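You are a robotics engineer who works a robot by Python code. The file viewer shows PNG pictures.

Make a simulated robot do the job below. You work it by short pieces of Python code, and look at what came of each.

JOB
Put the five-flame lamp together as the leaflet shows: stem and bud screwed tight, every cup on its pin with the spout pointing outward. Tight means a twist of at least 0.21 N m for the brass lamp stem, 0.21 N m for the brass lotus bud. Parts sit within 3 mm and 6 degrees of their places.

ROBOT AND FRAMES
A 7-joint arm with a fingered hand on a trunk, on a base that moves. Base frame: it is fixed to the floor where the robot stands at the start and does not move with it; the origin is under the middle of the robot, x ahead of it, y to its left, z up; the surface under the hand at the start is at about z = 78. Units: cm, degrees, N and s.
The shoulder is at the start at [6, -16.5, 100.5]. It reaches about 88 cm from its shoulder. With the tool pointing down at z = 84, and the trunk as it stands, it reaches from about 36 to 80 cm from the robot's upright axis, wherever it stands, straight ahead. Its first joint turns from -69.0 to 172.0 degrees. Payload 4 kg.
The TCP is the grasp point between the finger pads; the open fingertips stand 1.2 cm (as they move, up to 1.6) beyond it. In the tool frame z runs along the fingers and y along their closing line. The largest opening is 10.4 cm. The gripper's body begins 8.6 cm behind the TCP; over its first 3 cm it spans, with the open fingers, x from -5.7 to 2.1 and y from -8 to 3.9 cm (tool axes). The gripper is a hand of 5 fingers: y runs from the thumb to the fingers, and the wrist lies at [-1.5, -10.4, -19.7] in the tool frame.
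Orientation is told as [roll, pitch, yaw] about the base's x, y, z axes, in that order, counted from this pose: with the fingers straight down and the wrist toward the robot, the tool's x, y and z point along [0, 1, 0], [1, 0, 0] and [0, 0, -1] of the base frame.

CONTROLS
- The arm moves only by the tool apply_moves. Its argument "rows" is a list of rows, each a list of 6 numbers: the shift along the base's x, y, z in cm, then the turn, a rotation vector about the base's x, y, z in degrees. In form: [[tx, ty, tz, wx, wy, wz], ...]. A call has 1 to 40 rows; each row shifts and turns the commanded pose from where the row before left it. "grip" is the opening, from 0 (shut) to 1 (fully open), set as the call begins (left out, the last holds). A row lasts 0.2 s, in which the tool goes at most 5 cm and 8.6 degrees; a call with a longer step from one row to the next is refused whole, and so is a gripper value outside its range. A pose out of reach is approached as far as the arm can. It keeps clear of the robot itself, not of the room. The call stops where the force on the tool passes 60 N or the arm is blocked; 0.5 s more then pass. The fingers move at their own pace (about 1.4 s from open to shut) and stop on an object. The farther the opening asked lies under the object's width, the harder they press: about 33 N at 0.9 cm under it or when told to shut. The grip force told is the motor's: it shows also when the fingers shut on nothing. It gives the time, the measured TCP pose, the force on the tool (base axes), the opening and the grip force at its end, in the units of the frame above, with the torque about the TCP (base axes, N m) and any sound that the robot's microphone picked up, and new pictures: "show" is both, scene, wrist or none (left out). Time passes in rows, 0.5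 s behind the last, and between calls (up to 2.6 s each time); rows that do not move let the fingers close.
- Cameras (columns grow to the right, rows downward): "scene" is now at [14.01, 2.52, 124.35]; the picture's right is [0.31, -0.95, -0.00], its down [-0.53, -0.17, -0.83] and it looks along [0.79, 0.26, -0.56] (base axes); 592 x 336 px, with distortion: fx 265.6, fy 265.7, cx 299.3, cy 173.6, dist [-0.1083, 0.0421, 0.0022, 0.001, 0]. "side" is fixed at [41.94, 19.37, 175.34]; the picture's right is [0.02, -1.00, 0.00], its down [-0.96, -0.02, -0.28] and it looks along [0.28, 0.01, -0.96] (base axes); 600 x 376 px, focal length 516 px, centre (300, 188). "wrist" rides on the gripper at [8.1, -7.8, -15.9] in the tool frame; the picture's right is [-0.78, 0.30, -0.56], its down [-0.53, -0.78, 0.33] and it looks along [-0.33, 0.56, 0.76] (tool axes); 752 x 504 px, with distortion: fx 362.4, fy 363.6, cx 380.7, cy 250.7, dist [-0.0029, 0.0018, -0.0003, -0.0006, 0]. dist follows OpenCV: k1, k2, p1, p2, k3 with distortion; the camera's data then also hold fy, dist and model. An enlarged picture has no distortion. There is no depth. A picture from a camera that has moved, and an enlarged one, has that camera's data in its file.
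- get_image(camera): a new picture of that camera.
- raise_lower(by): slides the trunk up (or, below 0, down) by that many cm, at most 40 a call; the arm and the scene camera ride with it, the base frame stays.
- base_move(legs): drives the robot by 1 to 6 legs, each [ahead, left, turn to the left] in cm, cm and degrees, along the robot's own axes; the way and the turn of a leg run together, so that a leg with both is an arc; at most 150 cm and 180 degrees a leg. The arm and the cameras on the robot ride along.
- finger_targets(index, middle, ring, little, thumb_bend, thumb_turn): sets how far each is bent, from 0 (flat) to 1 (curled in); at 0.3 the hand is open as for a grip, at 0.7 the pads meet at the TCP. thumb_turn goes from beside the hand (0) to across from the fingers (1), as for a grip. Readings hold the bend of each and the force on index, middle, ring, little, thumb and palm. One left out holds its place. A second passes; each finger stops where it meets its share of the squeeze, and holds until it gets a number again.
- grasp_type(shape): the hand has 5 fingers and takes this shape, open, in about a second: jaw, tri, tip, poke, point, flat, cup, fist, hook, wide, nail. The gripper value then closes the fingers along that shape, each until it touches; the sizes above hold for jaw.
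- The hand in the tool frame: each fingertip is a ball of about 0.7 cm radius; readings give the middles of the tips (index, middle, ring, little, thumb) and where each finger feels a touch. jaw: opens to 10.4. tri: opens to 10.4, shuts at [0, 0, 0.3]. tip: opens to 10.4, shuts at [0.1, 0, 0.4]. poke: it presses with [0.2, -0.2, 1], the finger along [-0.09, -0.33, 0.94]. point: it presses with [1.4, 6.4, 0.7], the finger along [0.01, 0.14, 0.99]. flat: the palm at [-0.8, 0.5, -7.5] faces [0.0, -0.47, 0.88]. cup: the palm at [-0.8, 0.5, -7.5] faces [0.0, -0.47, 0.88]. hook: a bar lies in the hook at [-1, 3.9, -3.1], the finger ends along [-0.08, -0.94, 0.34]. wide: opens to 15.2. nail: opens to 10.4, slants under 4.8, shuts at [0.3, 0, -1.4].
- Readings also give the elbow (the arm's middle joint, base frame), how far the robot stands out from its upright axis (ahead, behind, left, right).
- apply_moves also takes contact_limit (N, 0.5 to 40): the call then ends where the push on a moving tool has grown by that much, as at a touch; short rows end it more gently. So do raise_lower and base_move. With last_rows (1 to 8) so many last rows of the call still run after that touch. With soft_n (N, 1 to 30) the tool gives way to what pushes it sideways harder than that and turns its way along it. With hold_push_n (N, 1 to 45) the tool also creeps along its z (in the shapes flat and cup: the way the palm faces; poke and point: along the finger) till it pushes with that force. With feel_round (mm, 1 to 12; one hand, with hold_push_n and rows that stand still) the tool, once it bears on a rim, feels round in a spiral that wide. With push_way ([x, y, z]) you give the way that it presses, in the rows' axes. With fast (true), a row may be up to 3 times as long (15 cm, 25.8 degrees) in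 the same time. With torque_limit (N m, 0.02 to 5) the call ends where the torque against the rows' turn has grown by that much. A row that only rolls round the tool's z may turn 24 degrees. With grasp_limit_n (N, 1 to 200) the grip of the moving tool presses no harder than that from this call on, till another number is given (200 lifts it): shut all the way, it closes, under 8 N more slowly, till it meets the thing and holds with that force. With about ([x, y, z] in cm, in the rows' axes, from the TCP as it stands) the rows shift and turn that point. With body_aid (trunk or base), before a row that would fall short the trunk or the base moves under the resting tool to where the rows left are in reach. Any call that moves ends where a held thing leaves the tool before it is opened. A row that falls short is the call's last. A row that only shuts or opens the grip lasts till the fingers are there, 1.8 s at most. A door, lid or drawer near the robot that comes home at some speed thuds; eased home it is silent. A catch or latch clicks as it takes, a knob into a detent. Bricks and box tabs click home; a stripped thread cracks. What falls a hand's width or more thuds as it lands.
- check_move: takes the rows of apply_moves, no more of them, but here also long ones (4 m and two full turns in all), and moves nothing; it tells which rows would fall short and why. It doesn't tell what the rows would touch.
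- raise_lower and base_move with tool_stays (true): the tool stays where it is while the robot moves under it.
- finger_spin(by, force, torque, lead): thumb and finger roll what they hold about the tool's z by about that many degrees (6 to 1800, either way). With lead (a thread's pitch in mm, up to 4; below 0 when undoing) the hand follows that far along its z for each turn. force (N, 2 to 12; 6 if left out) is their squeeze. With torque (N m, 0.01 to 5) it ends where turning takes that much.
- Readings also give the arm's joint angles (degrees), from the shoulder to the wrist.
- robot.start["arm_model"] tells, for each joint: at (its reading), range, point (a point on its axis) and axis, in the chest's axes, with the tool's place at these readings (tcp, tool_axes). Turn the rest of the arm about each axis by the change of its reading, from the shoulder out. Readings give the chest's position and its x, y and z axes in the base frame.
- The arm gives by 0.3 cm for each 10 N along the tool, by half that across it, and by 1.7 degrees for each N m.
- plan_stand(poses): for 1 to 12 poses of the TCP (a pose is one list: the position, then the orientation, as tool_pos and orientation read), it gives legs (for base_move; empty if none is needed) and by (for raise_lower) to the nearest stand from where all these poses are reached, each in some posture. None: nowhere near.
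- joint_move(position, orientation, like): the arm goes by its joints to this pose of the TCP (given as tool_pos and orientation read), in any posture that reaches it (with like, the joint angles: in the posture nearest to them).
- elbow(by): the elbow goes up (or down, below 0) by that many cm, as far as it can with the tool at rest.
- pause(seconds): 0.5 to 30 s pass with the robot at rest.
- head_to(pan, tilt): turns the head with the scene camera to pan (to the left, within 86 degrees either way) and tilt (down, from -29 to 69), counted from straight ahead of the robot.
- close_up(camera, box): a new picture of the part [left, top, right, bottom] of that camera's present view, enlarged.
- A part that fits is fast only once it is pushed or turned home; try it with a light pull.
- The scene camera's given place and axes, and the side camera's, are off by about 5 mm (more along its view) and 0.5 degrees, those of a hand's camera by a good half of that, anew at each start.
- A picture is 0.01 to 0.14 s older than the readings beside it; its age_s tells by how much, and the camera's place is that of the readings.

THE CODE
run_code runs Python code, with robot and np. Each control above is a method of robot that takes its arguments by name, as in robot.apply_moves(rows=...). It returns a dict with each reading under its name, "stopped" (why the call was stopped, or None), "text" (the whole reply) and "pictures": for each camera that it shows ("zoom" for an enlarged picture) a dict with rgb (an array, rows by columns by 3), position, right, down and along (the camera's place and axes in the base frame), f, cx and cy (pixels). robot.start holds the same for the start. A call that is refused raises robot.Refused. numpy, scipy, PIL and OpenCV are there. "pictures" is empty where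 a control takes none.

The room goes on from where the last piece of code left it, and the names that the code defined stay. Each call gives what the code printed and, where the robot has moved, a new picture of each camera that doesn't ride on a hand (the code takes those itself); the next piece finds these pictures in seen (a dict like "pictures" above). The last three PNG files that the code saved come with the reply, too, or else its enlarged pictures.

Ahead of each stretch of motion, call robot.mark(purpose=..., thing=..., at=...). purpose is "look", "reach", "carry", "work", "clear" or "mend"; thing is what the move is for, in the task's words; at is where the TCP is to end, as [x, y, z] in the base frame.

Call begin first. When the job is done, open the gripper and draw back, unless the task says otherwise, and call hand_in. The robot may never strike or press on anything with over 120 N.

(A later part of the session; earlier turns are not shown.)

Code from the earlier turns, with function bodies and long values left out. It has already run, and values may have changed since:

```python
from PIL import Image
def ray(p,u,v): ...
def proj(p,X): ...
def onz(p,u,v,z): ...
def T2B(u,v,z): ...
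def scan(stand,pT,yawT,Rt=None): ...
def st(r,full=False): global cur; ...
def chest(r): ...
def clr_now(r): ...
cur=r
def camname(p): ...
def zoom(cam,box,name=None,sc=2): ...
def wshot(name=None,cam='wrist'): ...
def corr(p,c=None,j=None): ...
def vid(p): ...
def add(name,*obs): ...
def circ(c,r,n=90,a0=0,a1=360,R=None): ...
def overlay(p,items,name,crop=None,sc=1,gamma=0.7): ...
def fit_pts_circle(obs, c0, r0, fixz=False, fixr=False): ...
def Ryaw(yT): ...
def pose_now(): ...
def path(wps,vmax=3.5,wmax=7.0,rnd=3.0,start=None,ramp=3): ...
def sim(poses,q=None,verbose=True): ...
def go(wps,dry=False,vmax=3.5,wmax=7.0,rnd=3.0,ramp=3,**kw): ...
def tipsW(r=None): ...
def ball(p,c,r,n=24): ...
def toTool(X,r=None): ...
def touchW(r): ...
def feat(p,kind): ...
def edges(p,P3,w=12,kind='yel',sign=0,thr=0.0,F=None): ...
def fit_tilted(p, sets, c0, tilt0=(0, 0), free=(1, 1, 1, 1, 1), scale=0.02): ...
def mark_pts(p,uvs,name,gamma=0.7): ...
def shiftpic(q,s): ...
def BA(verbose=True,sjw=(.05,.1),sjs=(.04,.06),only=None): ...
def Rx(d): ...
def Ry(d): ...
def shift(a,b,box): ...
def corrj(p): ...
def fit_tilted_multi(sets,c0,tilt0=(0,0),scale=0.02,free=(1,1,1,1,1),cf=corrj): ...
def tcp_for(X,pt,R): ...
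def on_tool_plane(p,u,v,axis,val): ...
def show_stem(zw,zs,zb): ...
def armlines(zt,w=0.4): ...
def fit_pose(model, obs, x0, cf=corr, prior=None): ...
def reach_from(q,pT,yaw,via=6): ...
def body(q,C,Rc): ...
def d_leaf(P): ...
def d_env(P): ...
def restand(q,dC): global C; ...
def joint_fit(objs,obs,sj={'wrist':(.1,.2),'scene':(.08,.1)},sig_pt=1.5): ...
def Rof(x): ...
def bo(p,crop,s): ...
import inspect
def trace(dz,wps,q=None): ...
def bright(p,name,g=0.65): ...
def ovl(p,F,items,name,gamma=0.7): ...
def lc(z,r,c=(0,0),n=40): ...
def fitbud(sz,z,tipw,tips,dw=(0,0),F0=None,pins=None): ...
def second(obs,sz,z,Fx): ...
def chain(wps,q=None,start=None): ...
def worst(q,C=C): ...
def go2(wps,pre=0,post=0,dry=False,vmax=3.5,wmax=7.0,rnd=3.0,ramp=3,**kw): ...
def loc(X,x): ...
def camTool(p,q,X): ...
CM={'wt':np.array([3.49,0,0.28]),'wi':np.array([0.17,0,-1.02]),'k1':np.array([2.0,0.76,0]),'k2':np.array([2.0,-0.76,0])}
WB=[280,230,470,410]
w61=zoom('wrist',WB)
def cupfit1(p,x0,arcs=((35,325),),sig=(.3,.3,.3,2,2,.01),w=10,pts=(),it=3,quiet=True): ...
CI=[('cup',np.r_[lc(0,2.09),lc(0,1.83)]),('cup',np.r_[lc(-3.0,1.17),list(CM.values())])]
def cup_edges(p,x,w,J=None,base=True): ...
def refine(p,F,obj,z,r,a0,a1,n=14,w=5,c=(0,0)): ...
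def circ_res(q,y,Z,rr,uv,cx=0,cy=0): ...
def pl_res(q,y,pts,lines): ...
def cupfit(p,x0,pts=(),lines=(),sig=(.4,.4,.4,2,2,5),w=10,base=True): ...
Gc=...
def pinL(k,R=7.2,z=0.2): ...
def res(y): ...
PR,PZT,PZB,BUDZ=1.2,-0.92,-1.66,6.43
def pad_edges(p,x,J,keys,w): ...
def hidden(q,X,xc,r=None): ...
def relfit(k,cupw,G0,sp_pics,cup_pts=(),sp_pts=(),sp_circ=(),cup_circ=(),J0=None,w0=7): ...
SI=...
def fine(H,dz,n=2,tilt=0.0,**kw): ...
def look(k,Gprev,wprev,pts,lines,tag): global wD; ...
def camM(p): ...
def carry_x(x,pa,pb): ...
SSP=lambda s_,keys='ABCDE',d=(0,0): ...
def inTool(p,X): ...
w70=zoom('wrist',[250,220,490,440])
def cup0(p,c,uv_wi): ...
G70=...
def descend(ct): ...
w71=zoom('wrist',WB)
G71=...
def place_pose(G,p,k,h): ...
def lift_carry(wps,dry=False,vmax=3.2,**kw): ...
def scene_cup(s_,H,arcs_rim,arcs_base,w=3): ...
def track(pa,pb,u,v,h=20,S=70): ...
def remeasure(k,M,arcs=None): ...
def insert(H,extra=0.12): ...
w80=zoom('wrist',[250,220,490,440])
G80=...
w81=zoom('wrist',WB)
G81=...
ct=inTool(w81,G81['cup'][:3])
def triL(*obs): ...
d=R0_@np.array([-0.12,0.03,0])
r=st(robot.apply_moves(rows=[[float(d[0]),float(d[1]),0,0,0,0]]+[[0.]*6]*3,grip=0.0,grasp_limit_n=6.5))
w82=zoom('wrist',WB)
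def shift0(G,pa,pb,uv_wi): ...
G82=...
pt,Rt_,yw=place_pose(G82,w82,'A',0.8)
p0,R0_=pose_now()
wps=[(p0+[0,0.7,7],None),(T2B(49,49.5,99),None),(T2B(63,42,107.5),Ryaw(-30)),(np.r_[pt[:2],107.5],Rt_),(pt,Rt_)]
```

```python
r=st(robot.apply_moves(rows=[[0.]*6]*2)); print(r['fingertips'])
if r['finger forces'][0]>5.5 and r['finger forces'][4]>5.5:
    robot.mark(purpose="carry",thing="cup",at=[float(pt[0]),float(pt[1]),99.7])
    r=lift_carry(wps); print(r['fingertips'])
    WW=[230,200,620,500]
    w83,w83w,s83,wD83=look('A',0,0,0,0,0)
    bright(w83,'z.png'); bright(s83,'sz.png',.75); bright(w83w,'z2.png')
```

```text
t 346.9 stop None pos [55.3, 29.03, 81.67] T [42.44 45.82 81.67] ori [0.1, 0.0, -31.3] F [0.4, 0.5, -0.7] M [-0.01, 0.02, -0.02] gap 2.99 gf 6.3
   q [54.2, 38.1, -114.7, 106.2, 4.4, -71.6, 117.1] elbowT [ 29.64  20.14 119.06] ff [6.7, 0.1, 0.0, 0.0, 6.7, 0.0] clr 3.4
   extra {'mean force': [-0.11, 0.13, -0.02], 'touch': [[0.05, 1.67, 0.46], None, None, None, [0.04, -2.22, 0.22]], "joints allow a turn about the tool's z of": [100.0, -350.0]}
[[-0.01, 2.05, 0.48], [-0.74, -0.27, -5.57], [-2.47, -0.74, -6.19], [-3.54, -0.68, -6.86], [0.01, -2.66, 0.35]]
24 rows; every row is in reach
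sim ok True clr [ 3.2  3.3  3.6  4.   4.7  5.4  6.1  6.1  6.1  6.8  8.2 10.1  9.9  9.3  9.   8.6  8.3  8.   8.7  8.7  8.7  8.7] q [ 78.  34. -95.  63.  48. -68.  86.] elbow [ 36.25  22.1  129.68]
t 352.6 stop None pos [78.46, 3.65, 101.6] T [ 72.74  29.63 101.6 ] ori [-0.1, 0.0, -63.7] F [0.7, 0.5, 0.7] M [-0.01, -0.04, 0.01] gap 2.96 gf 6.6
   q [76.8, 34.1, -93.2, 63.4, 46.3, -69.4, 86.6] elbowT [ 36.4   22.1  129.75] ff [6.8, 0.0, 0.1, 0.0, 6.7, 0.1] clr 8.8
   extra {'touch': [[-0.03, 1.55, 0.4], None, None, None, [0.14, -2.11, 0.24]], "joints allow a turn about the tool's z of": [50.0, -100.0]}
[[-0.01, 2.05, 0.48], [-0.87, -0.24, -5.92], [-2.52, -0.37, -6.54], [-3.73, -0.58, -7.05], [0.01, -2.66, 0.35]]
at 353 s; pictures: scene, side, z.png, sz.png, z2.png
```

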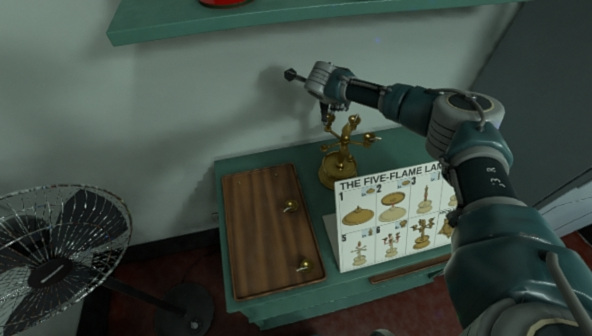

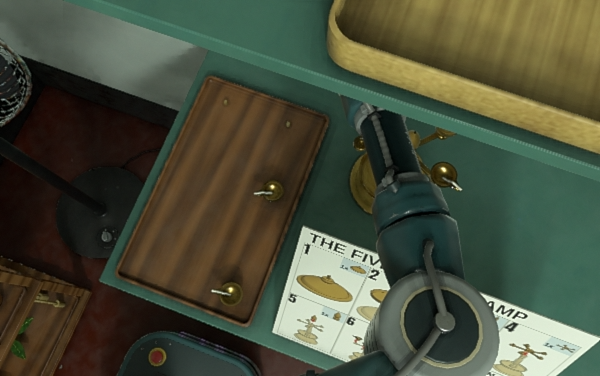

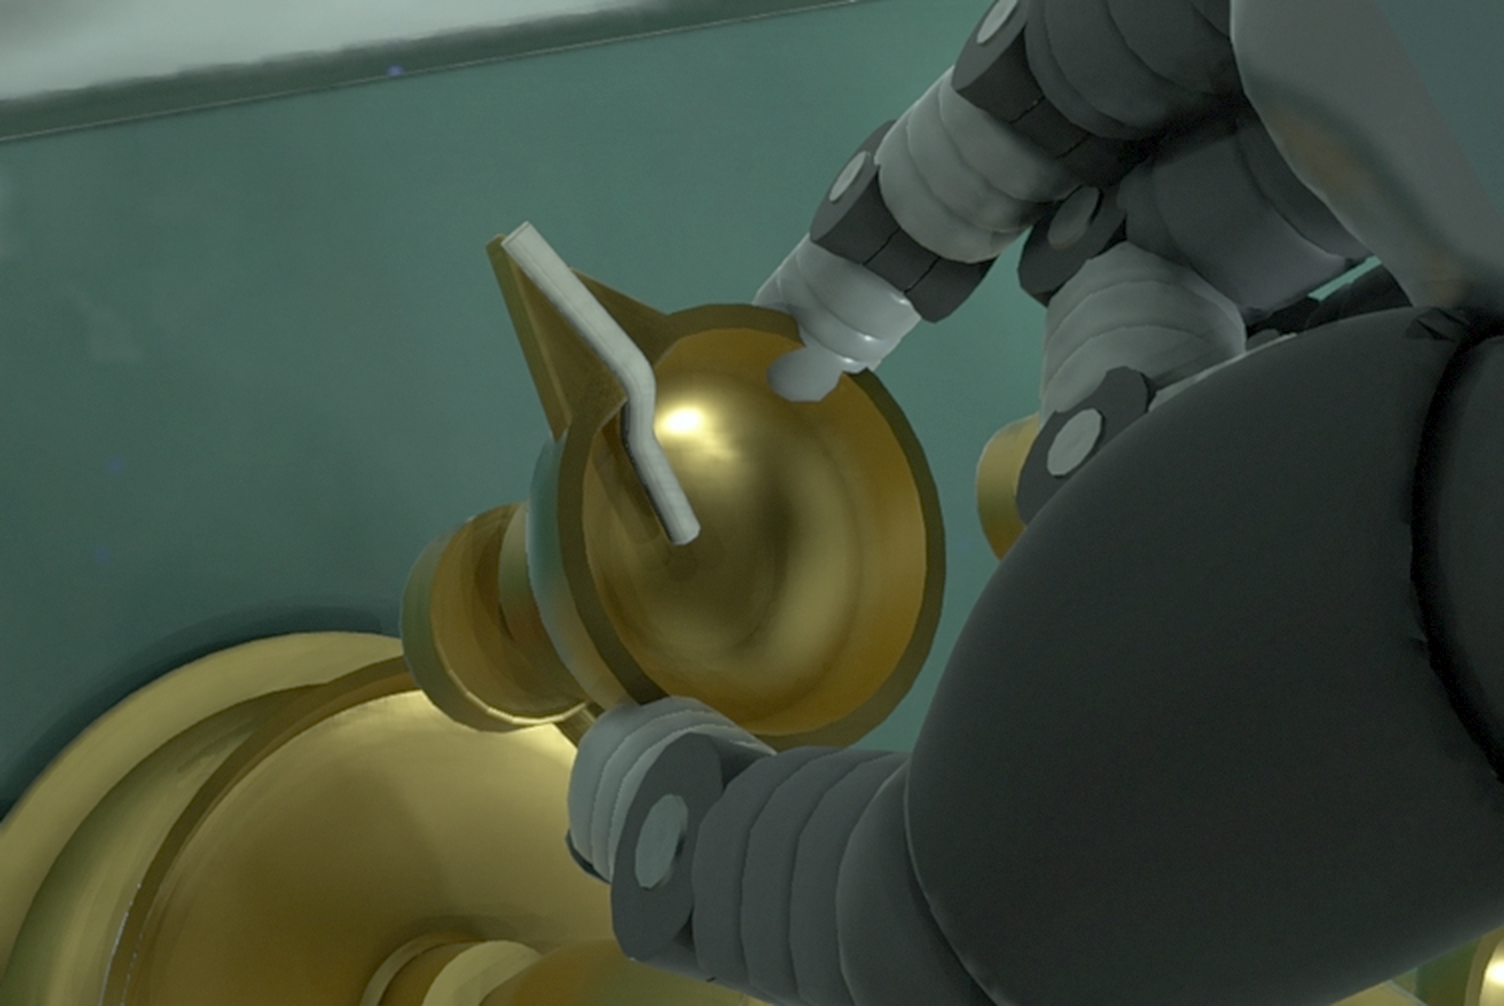

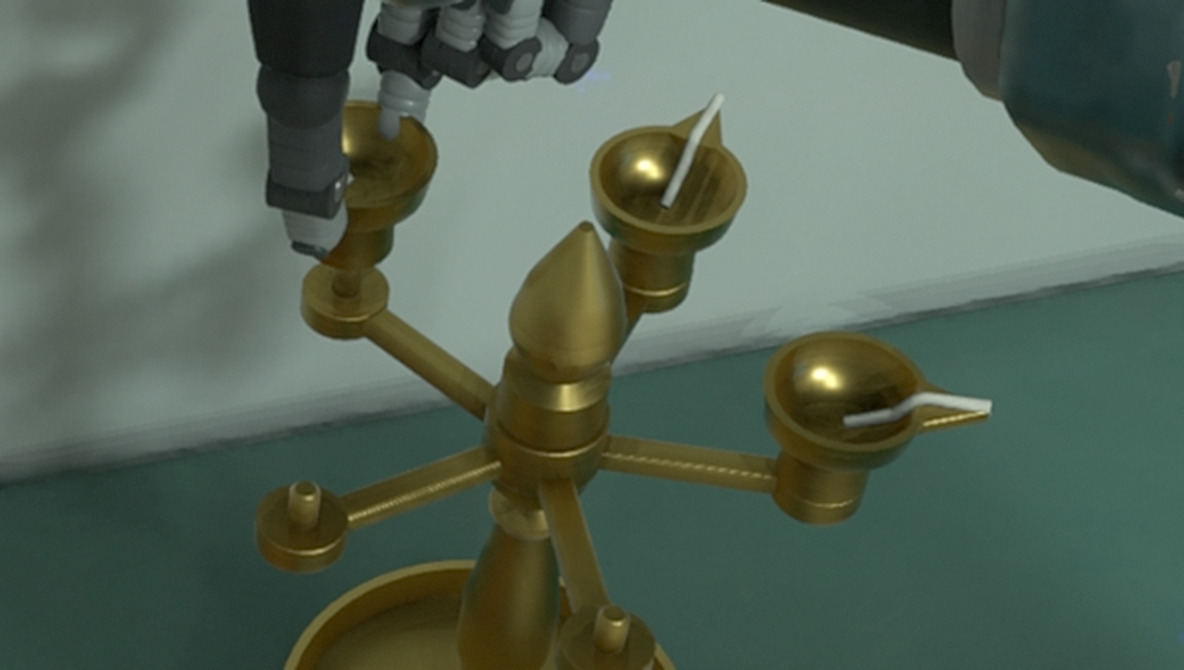

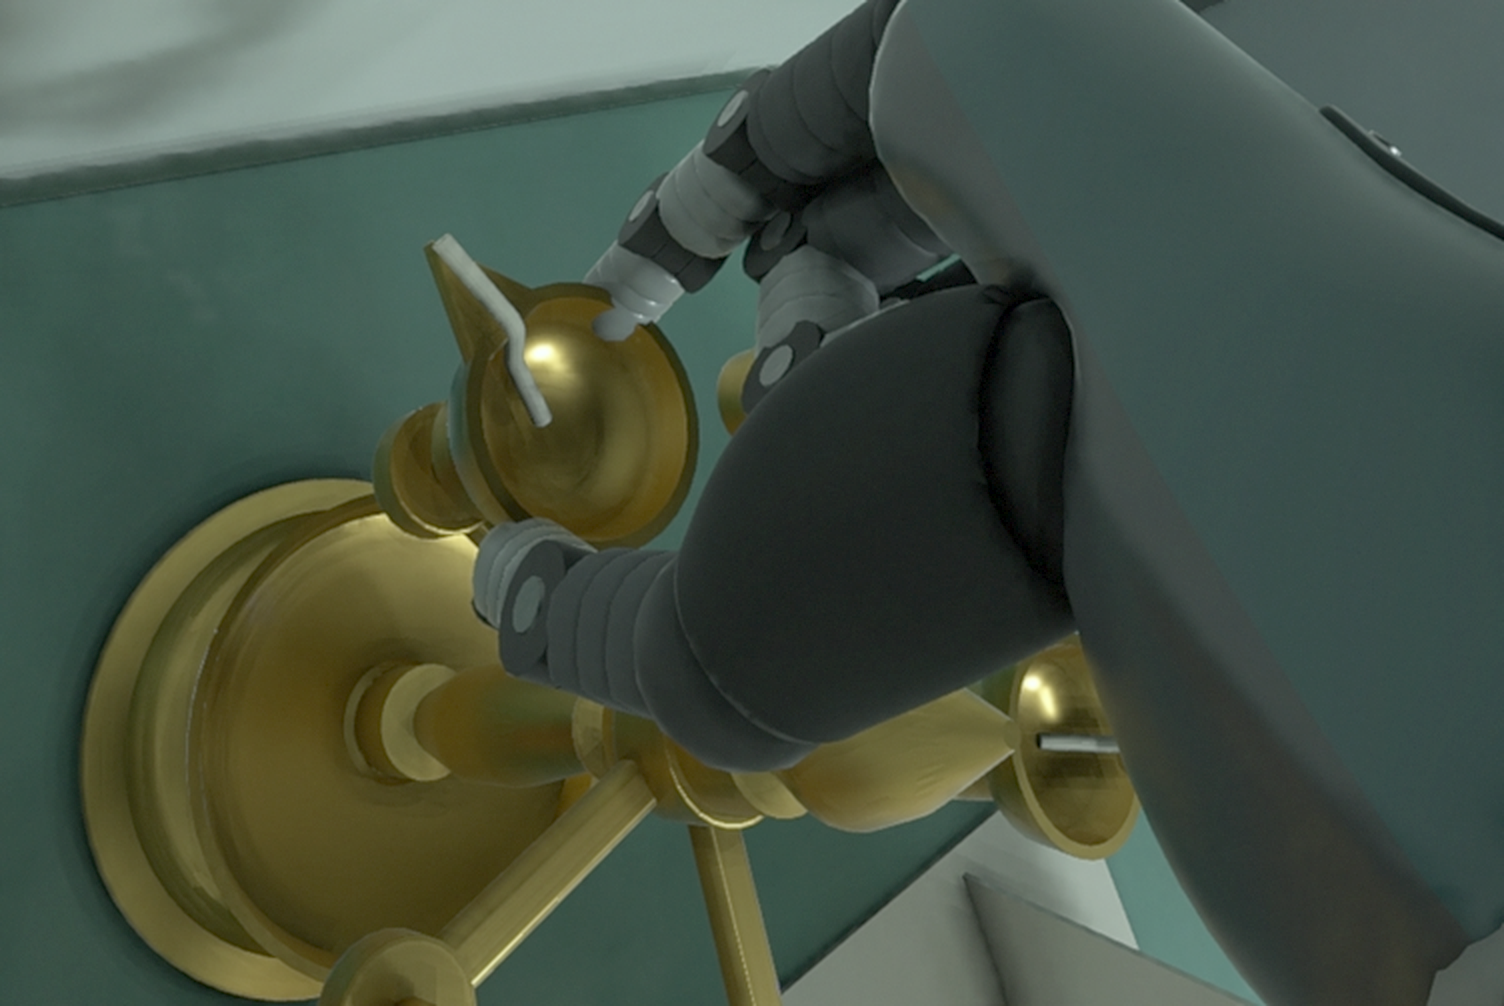

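```python
G83=cupfit(w83,shift0(G82,w82,w83,(686,536)),pts=[(CM['wi'],686,536),(CM['wt'],516,231),(CM['k1'],571,427),(CM['k2'],667,315)],w=7); print(inTool(w83,G83['cup'][:3]))
At_=[(520,504),(480,514),(450,545),(432,590),(432,635),(445,675),(470,703),(500,719),(535,724),(570,715)]
Ab_=[(440,540),(415,567),(401,610),(405,660),(425,697),(455,722),(495,731)]
kw=dict(cup_pts=[],sp_pts=[(w83w,[0,0,BUDZ],1010,735),(s83,pinL('B'),305,489),(s83,pinL('C'),615,613),(s83,[0,0,BUDZ],587,226)],w0=6)
sp=[(w83w,'AB'),(wD83,'A'),(w83,'A'),(s83,'ABCDE')]
H=relfit('A',w83,G83,sp,sp_circ=[(w83,PZT,PR,At_,'A'),(w83,PZB,PR,Ab_,'A')],cup_circ=[(s83,0,2.09,[(350,101),(375,103),(425,128),(437,155)]),(s83,-3,1.17,[(392,242),(385,258),(360,268)])],**kw)
ARC=([(-160,-90),(-45,-20)],[(130,215)])
H=relfit('A',w83,G83,sp,sp_circ=[(w83,PZT,PR,At_,'A'),(w83,PZB,PR,Ab_,'A')],cup_circ=scene_cup(s83,H,*ARC),**kw)
ovl(s83,H,CI+SI,'sz.png'); ovl(w83w,H,CI+SI,'z2.png'); ovl(wD83,H,CI+SI,'z.png')
```

```text
cup [ 78.57   3.93 101.61   0.01   0.7    8.66] n 71 inl 71 base 13 | tool rim [ 0.22 -0.21 -0.01] bottom [ 0.19 -0.22  2.99] o 72.4 ptres [ 0.4 -1.5  0.1  0.7 -0.4 -0.9 -0.3 -0.5]
[ 0.11 -0.28 -0.13]
res [(71, 0.5), (8, 0.4), (2, 1.9), (2, 1.7), (2, 1.2), (2, 0.5), (4, 0.6), (3, 0.7), (10, 1.1), (7, 1.9), (27, 0.7), (13, 0.3), (17, 0.5), (71, 0.6), (24, 0.2)]
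sp [71.23  2.63 97.61  0.65  0.28  9.06] cup [ 78.5    3.9  101.6    0.11   0.89   8.67]
bottom - pin top [0.12 0.14 0.81] +- [0.01 0.01 0.02] tilt [-0.54  0.6 ] yaw err -0.4
res [(71, 0.6), (8, 0.4), (2, 2.0), (2, 1.6), (2, 1.2), (2, 0.4), (9, 0.4), (7, 0.3), (10, 1.1), (7, 1.9), (27, 0.8), (14, 0.4), (17, 0.6), (79, 0.7), (24, 0.2)]
sp [71.23  2.63 97.61  0.52  0.31  9.04] cup [ 78.51   3.9  101.59   0.05   0.87   8.65]
bottom - pin top [0.12 0.14 0.81] +- [0.01 0.01 0.02] tilt [-0.47  0.56] yaw err -0.4
at 353 s; pictures: sz.png, z2.png, z.png
```

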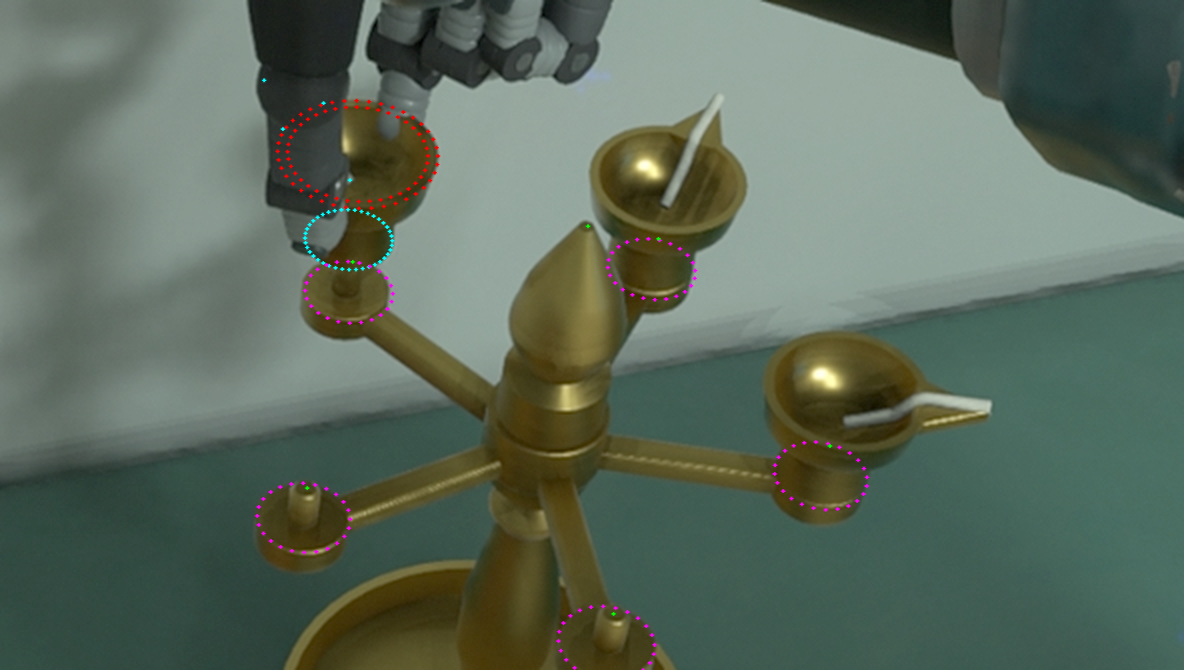

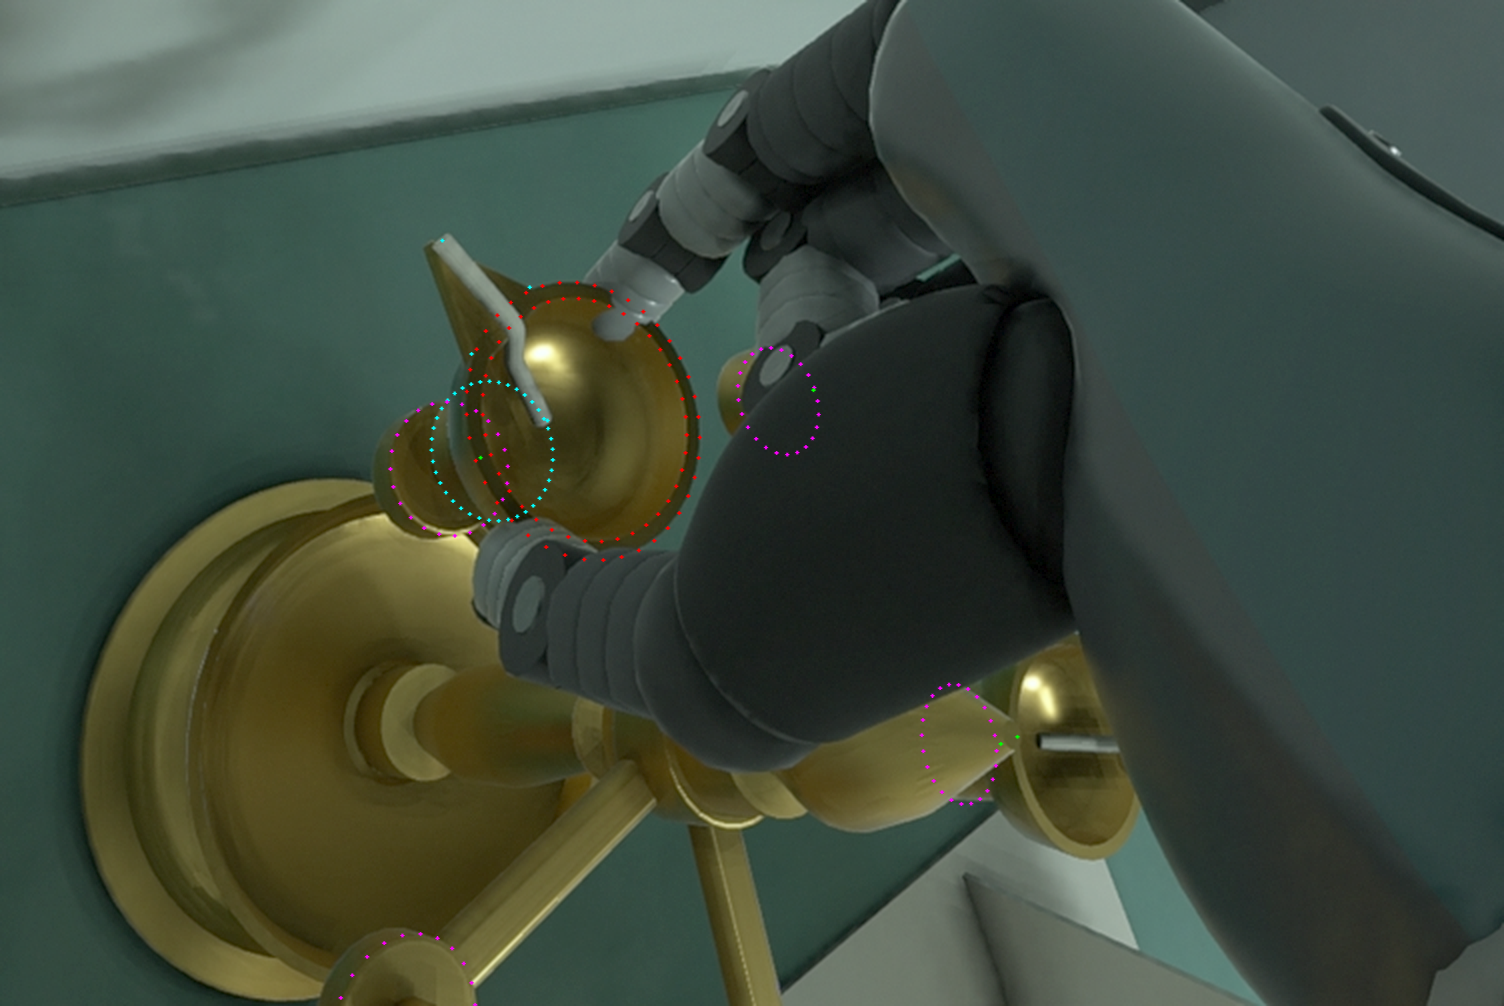

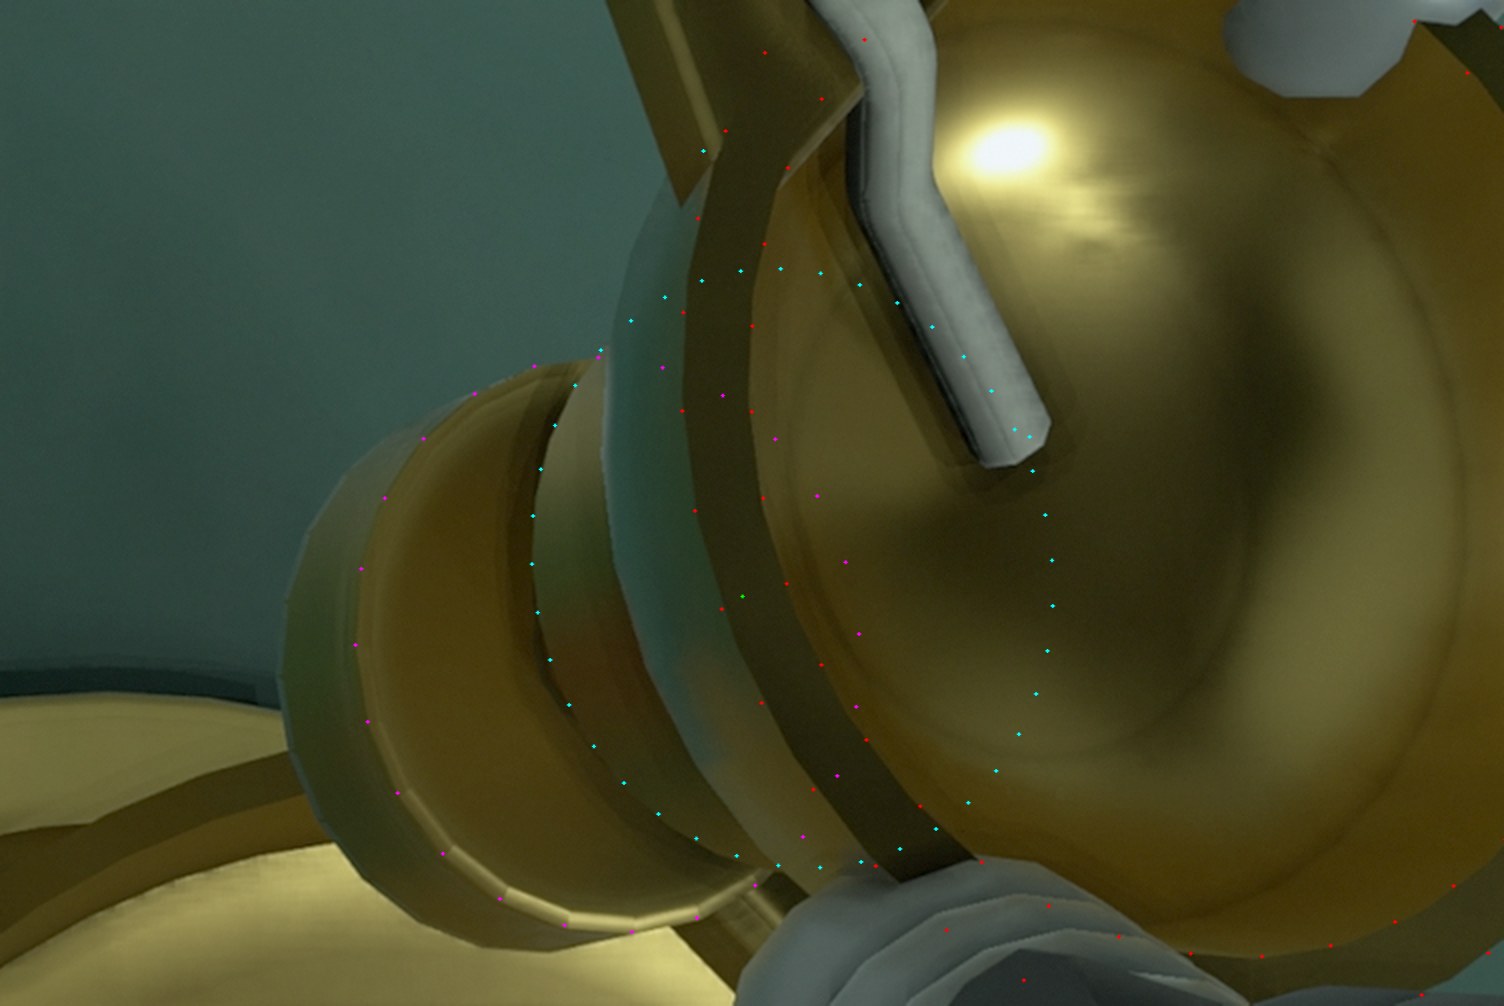

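```python
SPP=np.array([71.21,2.69,97.65,-0.05,0.13,9.28]); BUDL=np.array([-0.045,-0.05,6.40])
src=inspect.getsource(relfit).replace("sg=np.r_[.1,.1,.1,.25,.25,1.0,","sg=np.r_[.03,.03,.03,.08,.08,.06,").replace("out.append((y-y0)/sg); return out","out.append(np.tile((y-y0)/sg/2,4)); return out")
exec(src)
kw=dict(cup_pts=[],sp_pts=[(w83w,BUDL,1010,735),(s83,pinL('B'),305,489),(s83,pinL('C'),614,613),(s83,BUDL,587,226)],w0=6)
sp=[(wD83,'A'),(w83,'A'),(s83,'ABCDE')]
sAt=[(302,293),(307,275),(389,292),(383,275)]; sAb=[(303,315),(320,332),(345,338),(365,334)]
H=relfit('A',w83,G83,sp,sp_circ=[(w83,PZT,PR,At_,'A'),(w83,PZB,PR,Ab_,'A')],cup_circ=[(s83,0,2.09,[(350,101),(375,103),(425,128),(437,155)]),(s83,-3,1.17,[(392,242),(385,258),(360,268)])],**kw)
H=relfit('A',w83,G83,sp,sp_circ=[(w83,PZT,PR,At_,'A'),(w83,PZB,PR,Ab_,'A')],cup_circ=scene_cup(s83,H,*ARC),**kw); print(H['J'])
SI=[('sp',np.concatenate([lc(PZT,PR,pinL(k)[:2],24) for k in 'ABCDE'])),('sp',np.array([pinL(k) for k in 'ABCDE']+[BUDL]))]
ovl(s83,H,CI+SI,'sz.png'); ovl(w83w,H,CI+SI,'z2.png'); ovl(wD83,H,CI+SI,'z.png')
Image.open('sz.png').crop((240,60,500,360)).resize((1040,1200),Image.LANCZOS).save('sz.png')
```

```text
res [(71, 0.5), (8, 0.4), (2, 4.5), (2, 0.4), (2, 0.4), (2, 0.8), (4, 0.6), (3, 1.0), (10, 1.5), (7, 1.7), (16, 0.4), (17, 0.5), (106, 0.6), (96, 0.1)]
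sp [71.21  2.69 97.65 -0.1   0.08  9.32] cup [ 78.45   3.9  101.48   0.02   0.68   8.38]
bottom - pin top [0.1  0.05 0.64] +- [0.01 0.02 0.03] tilt [0.12 0.6 ] yaw err -0.9
res [(71, 0.5), (8, 0.4), (2, 4.4), (2, 0.4), (2, 0.4), (2, 0.9), (9, 0.5), (7, 0.4), (10, 1.5), (7, 1.7), (14, 0.3), (17, 0.5), (107, 0.7), (96, 0.2)]
sp [71.21  2.69 97.65 -0.11  0.09  9.31] cup [ 78.46   3.91 101.49   0.05   0.71   8.37]
bottom - pin top [0.1  0.05 0.65] +- [0.01 0.01 0.02] tilt [0.15 0.61] yaw err -0.9
[ 0.02  0.09  0.1  -0.09  0.01  0.23 -0.04 -0.04 -0.06 -0.04 -0.03  0.05]
at 353 s; pictures: z2.png, z.png, sz.png
```

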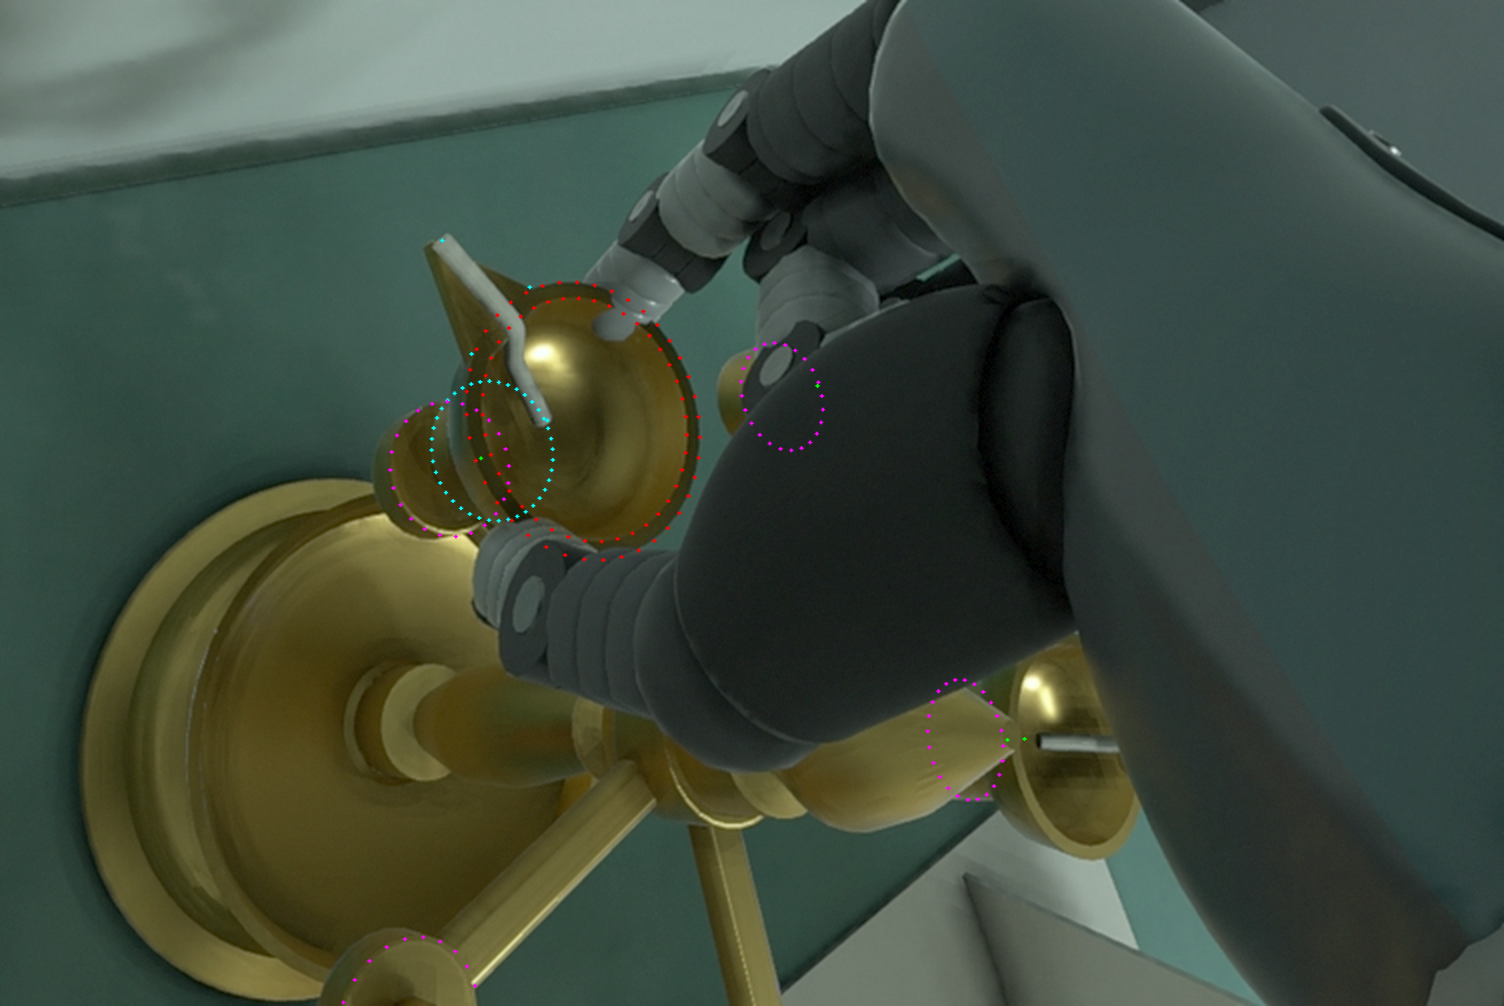

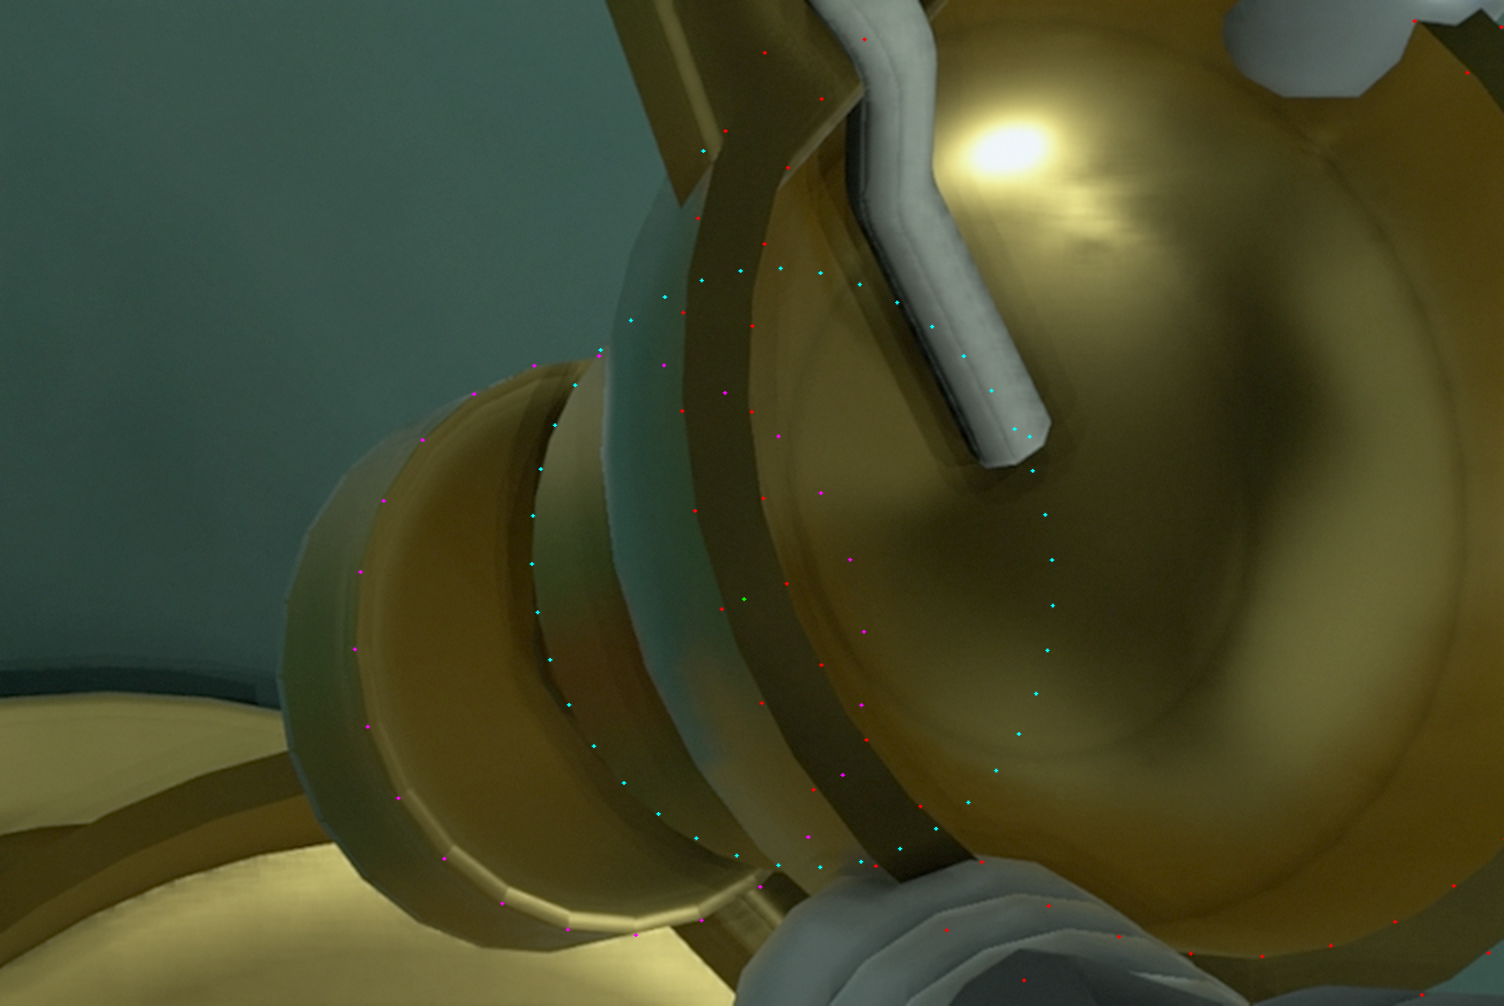

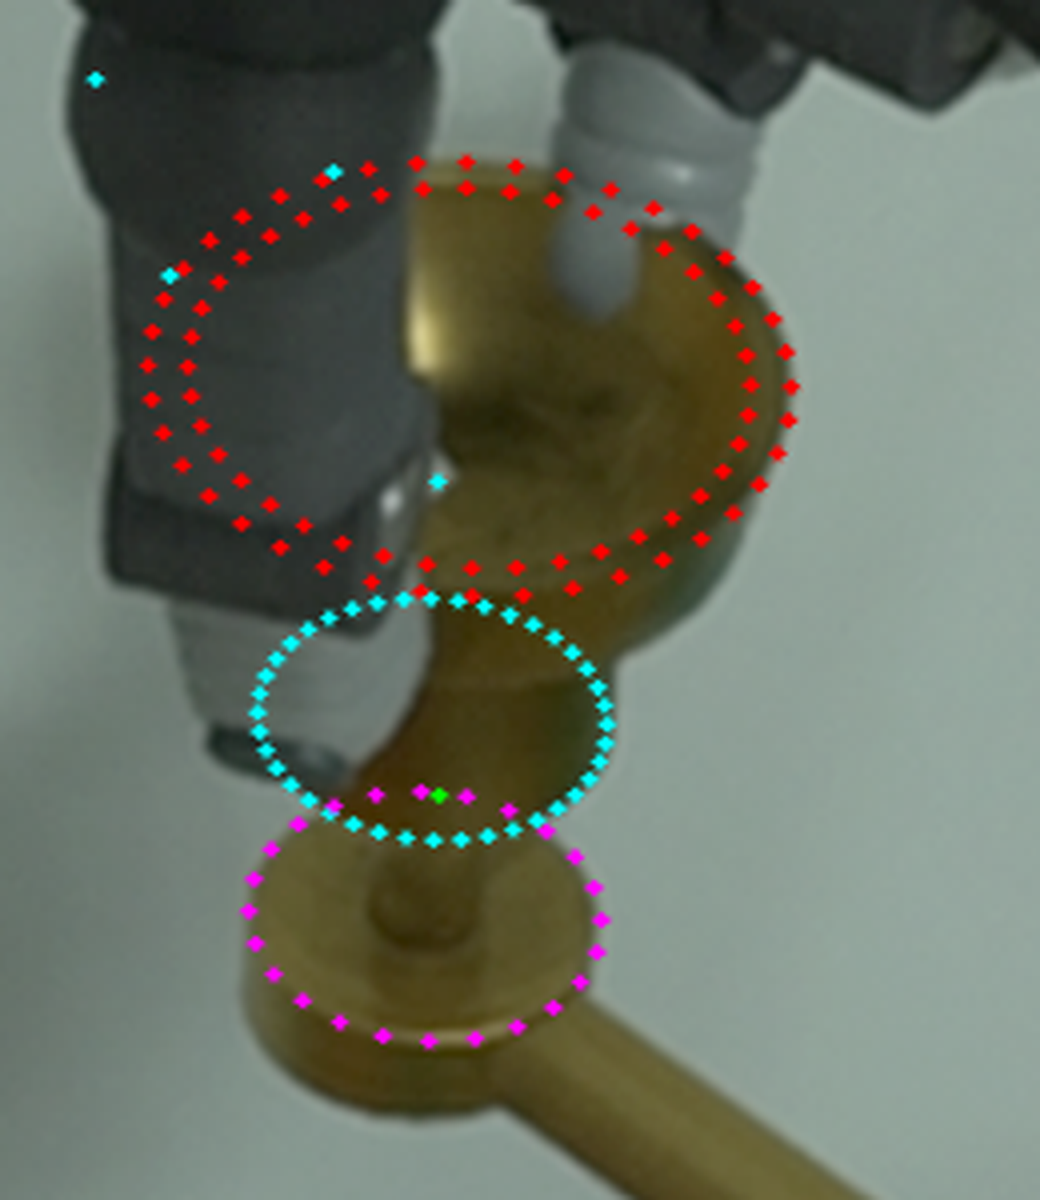

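```python
def padpt(p,H,k,ang,z_=PZT,r_=PR):
    c=pinL(k); L=np.array([c[0]+r_*np.cos(np.radians(ang)),c[1]+r_*np.sin(np.radians(ang)),z_]); u,v=proj(corr(p,None,H['_J'][vid(p)]),H['sp'][:3]+Rof(H['sp'])@L); return (p,L,float(u),float(v))
az=np.degrees(np.arctan2(*(((corr(w83)['position']-H['sp'][:3])@Rof(H['sp'])-pinL('A'))[[1,0]])))
extra=[padpt(w83,H,'A',az+45),padpt(w83,H,'A',az-35)]; print(extra[0][2:],extra[1][2:])
kw2=dict(kw); kw2['sp_pts']=kw['sp_pts'][1:]+extra
M=dict(pics=(w83,w83w,s83,wD83),G=G83,kw=kw2,sp=sp)
H['d']=np.array([0.10,0.07,0.68]); H['dy']=-0.7
r=fine(H,-0.45,contact_limit=3)
H,M=remeasure('A',M,ARC)
Image.open('sz.png').crop((240,60,500,360)).resize((1040,1200),Image.LANCZOS).save('sz.png')
```

```text
(484.5379825472103, 712.840136862856) (434.69399987843434, 573.2277931907014)
t 353.4 stop None pos [78.43, 3.53, 101.19] T [ 72.75  29.51 101.19] ori [0.0, 0.1, -63.2] F [0.1, 0.2, -0.8] M [-0.01, -0.02, 0.03] gap 2.96 gf 6.8
   q [76.5, 34.4, -93.3, 63.5, 46.1, -68.8, 86.3] elbowT [ 36.22  22.17 129.14] ff [6.8, 0.1, 0.0, 0.0, 6.8, 0.0] clr 8.9
   extra {'touch': [[0.1, 1.6, 0.38], None, None, None, [0.12, -2.07, 0.21]], "joints allow a turn about the tool's z of": [50.0, -100.0]}
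cup [ 78.3    3.97 101.37   0.15   0.69   9.25] n 71 inl 71 base 13 | tool rim [ 0.08 -0.45 -0.18] bottom [ 0.05 -0.47  2.82] o 72.4 ptres [ 0.4 -1.5  0.   0.7 -0.5 -1.  -0.2 -0.6]
res [(71, 0.6), (8, 0.6), (2, 0.6), (2, 0.5), (2, 0.9), (2, 0.8), (2, 1.5), (14, 0.3), (17, 0.4), (104, 0.7), (96, 0.1)]
sp [71.21  2.69 97.64 -0.1   0.09  9.31] cup [ 78.34   3.94 101.36   0.13   0.66   9.18]
bottom - pin top [-0.01  0.1   0.53] +- [0.02 0.04 0.1 ] tilt [0.23 0.57] yaw err -0.1
res [(71, 0.6), (8, 0.6), (2, 0.6), (2, 0.5), (2, 0.9), (2, 0.7), (2, 1.5), (4, 0.9), (3, 0.2), (14, 0.3), (17, 0.3), (102, 0.6), (96, 0.1)]
sp [71.21  2.69 97.65 -0.09  0.09  9.31] cup [ 78.33   3.93 101.34   0.11   0.66   9.18]
bottom - pin top [-0.01  0.09  0.5 ] +- [0.01 0.02 0.02] tilt [0.2  0.57] yaw err -0.1
at 353 s; pictures: scene, side, z2.png, z.png, sz.png
```

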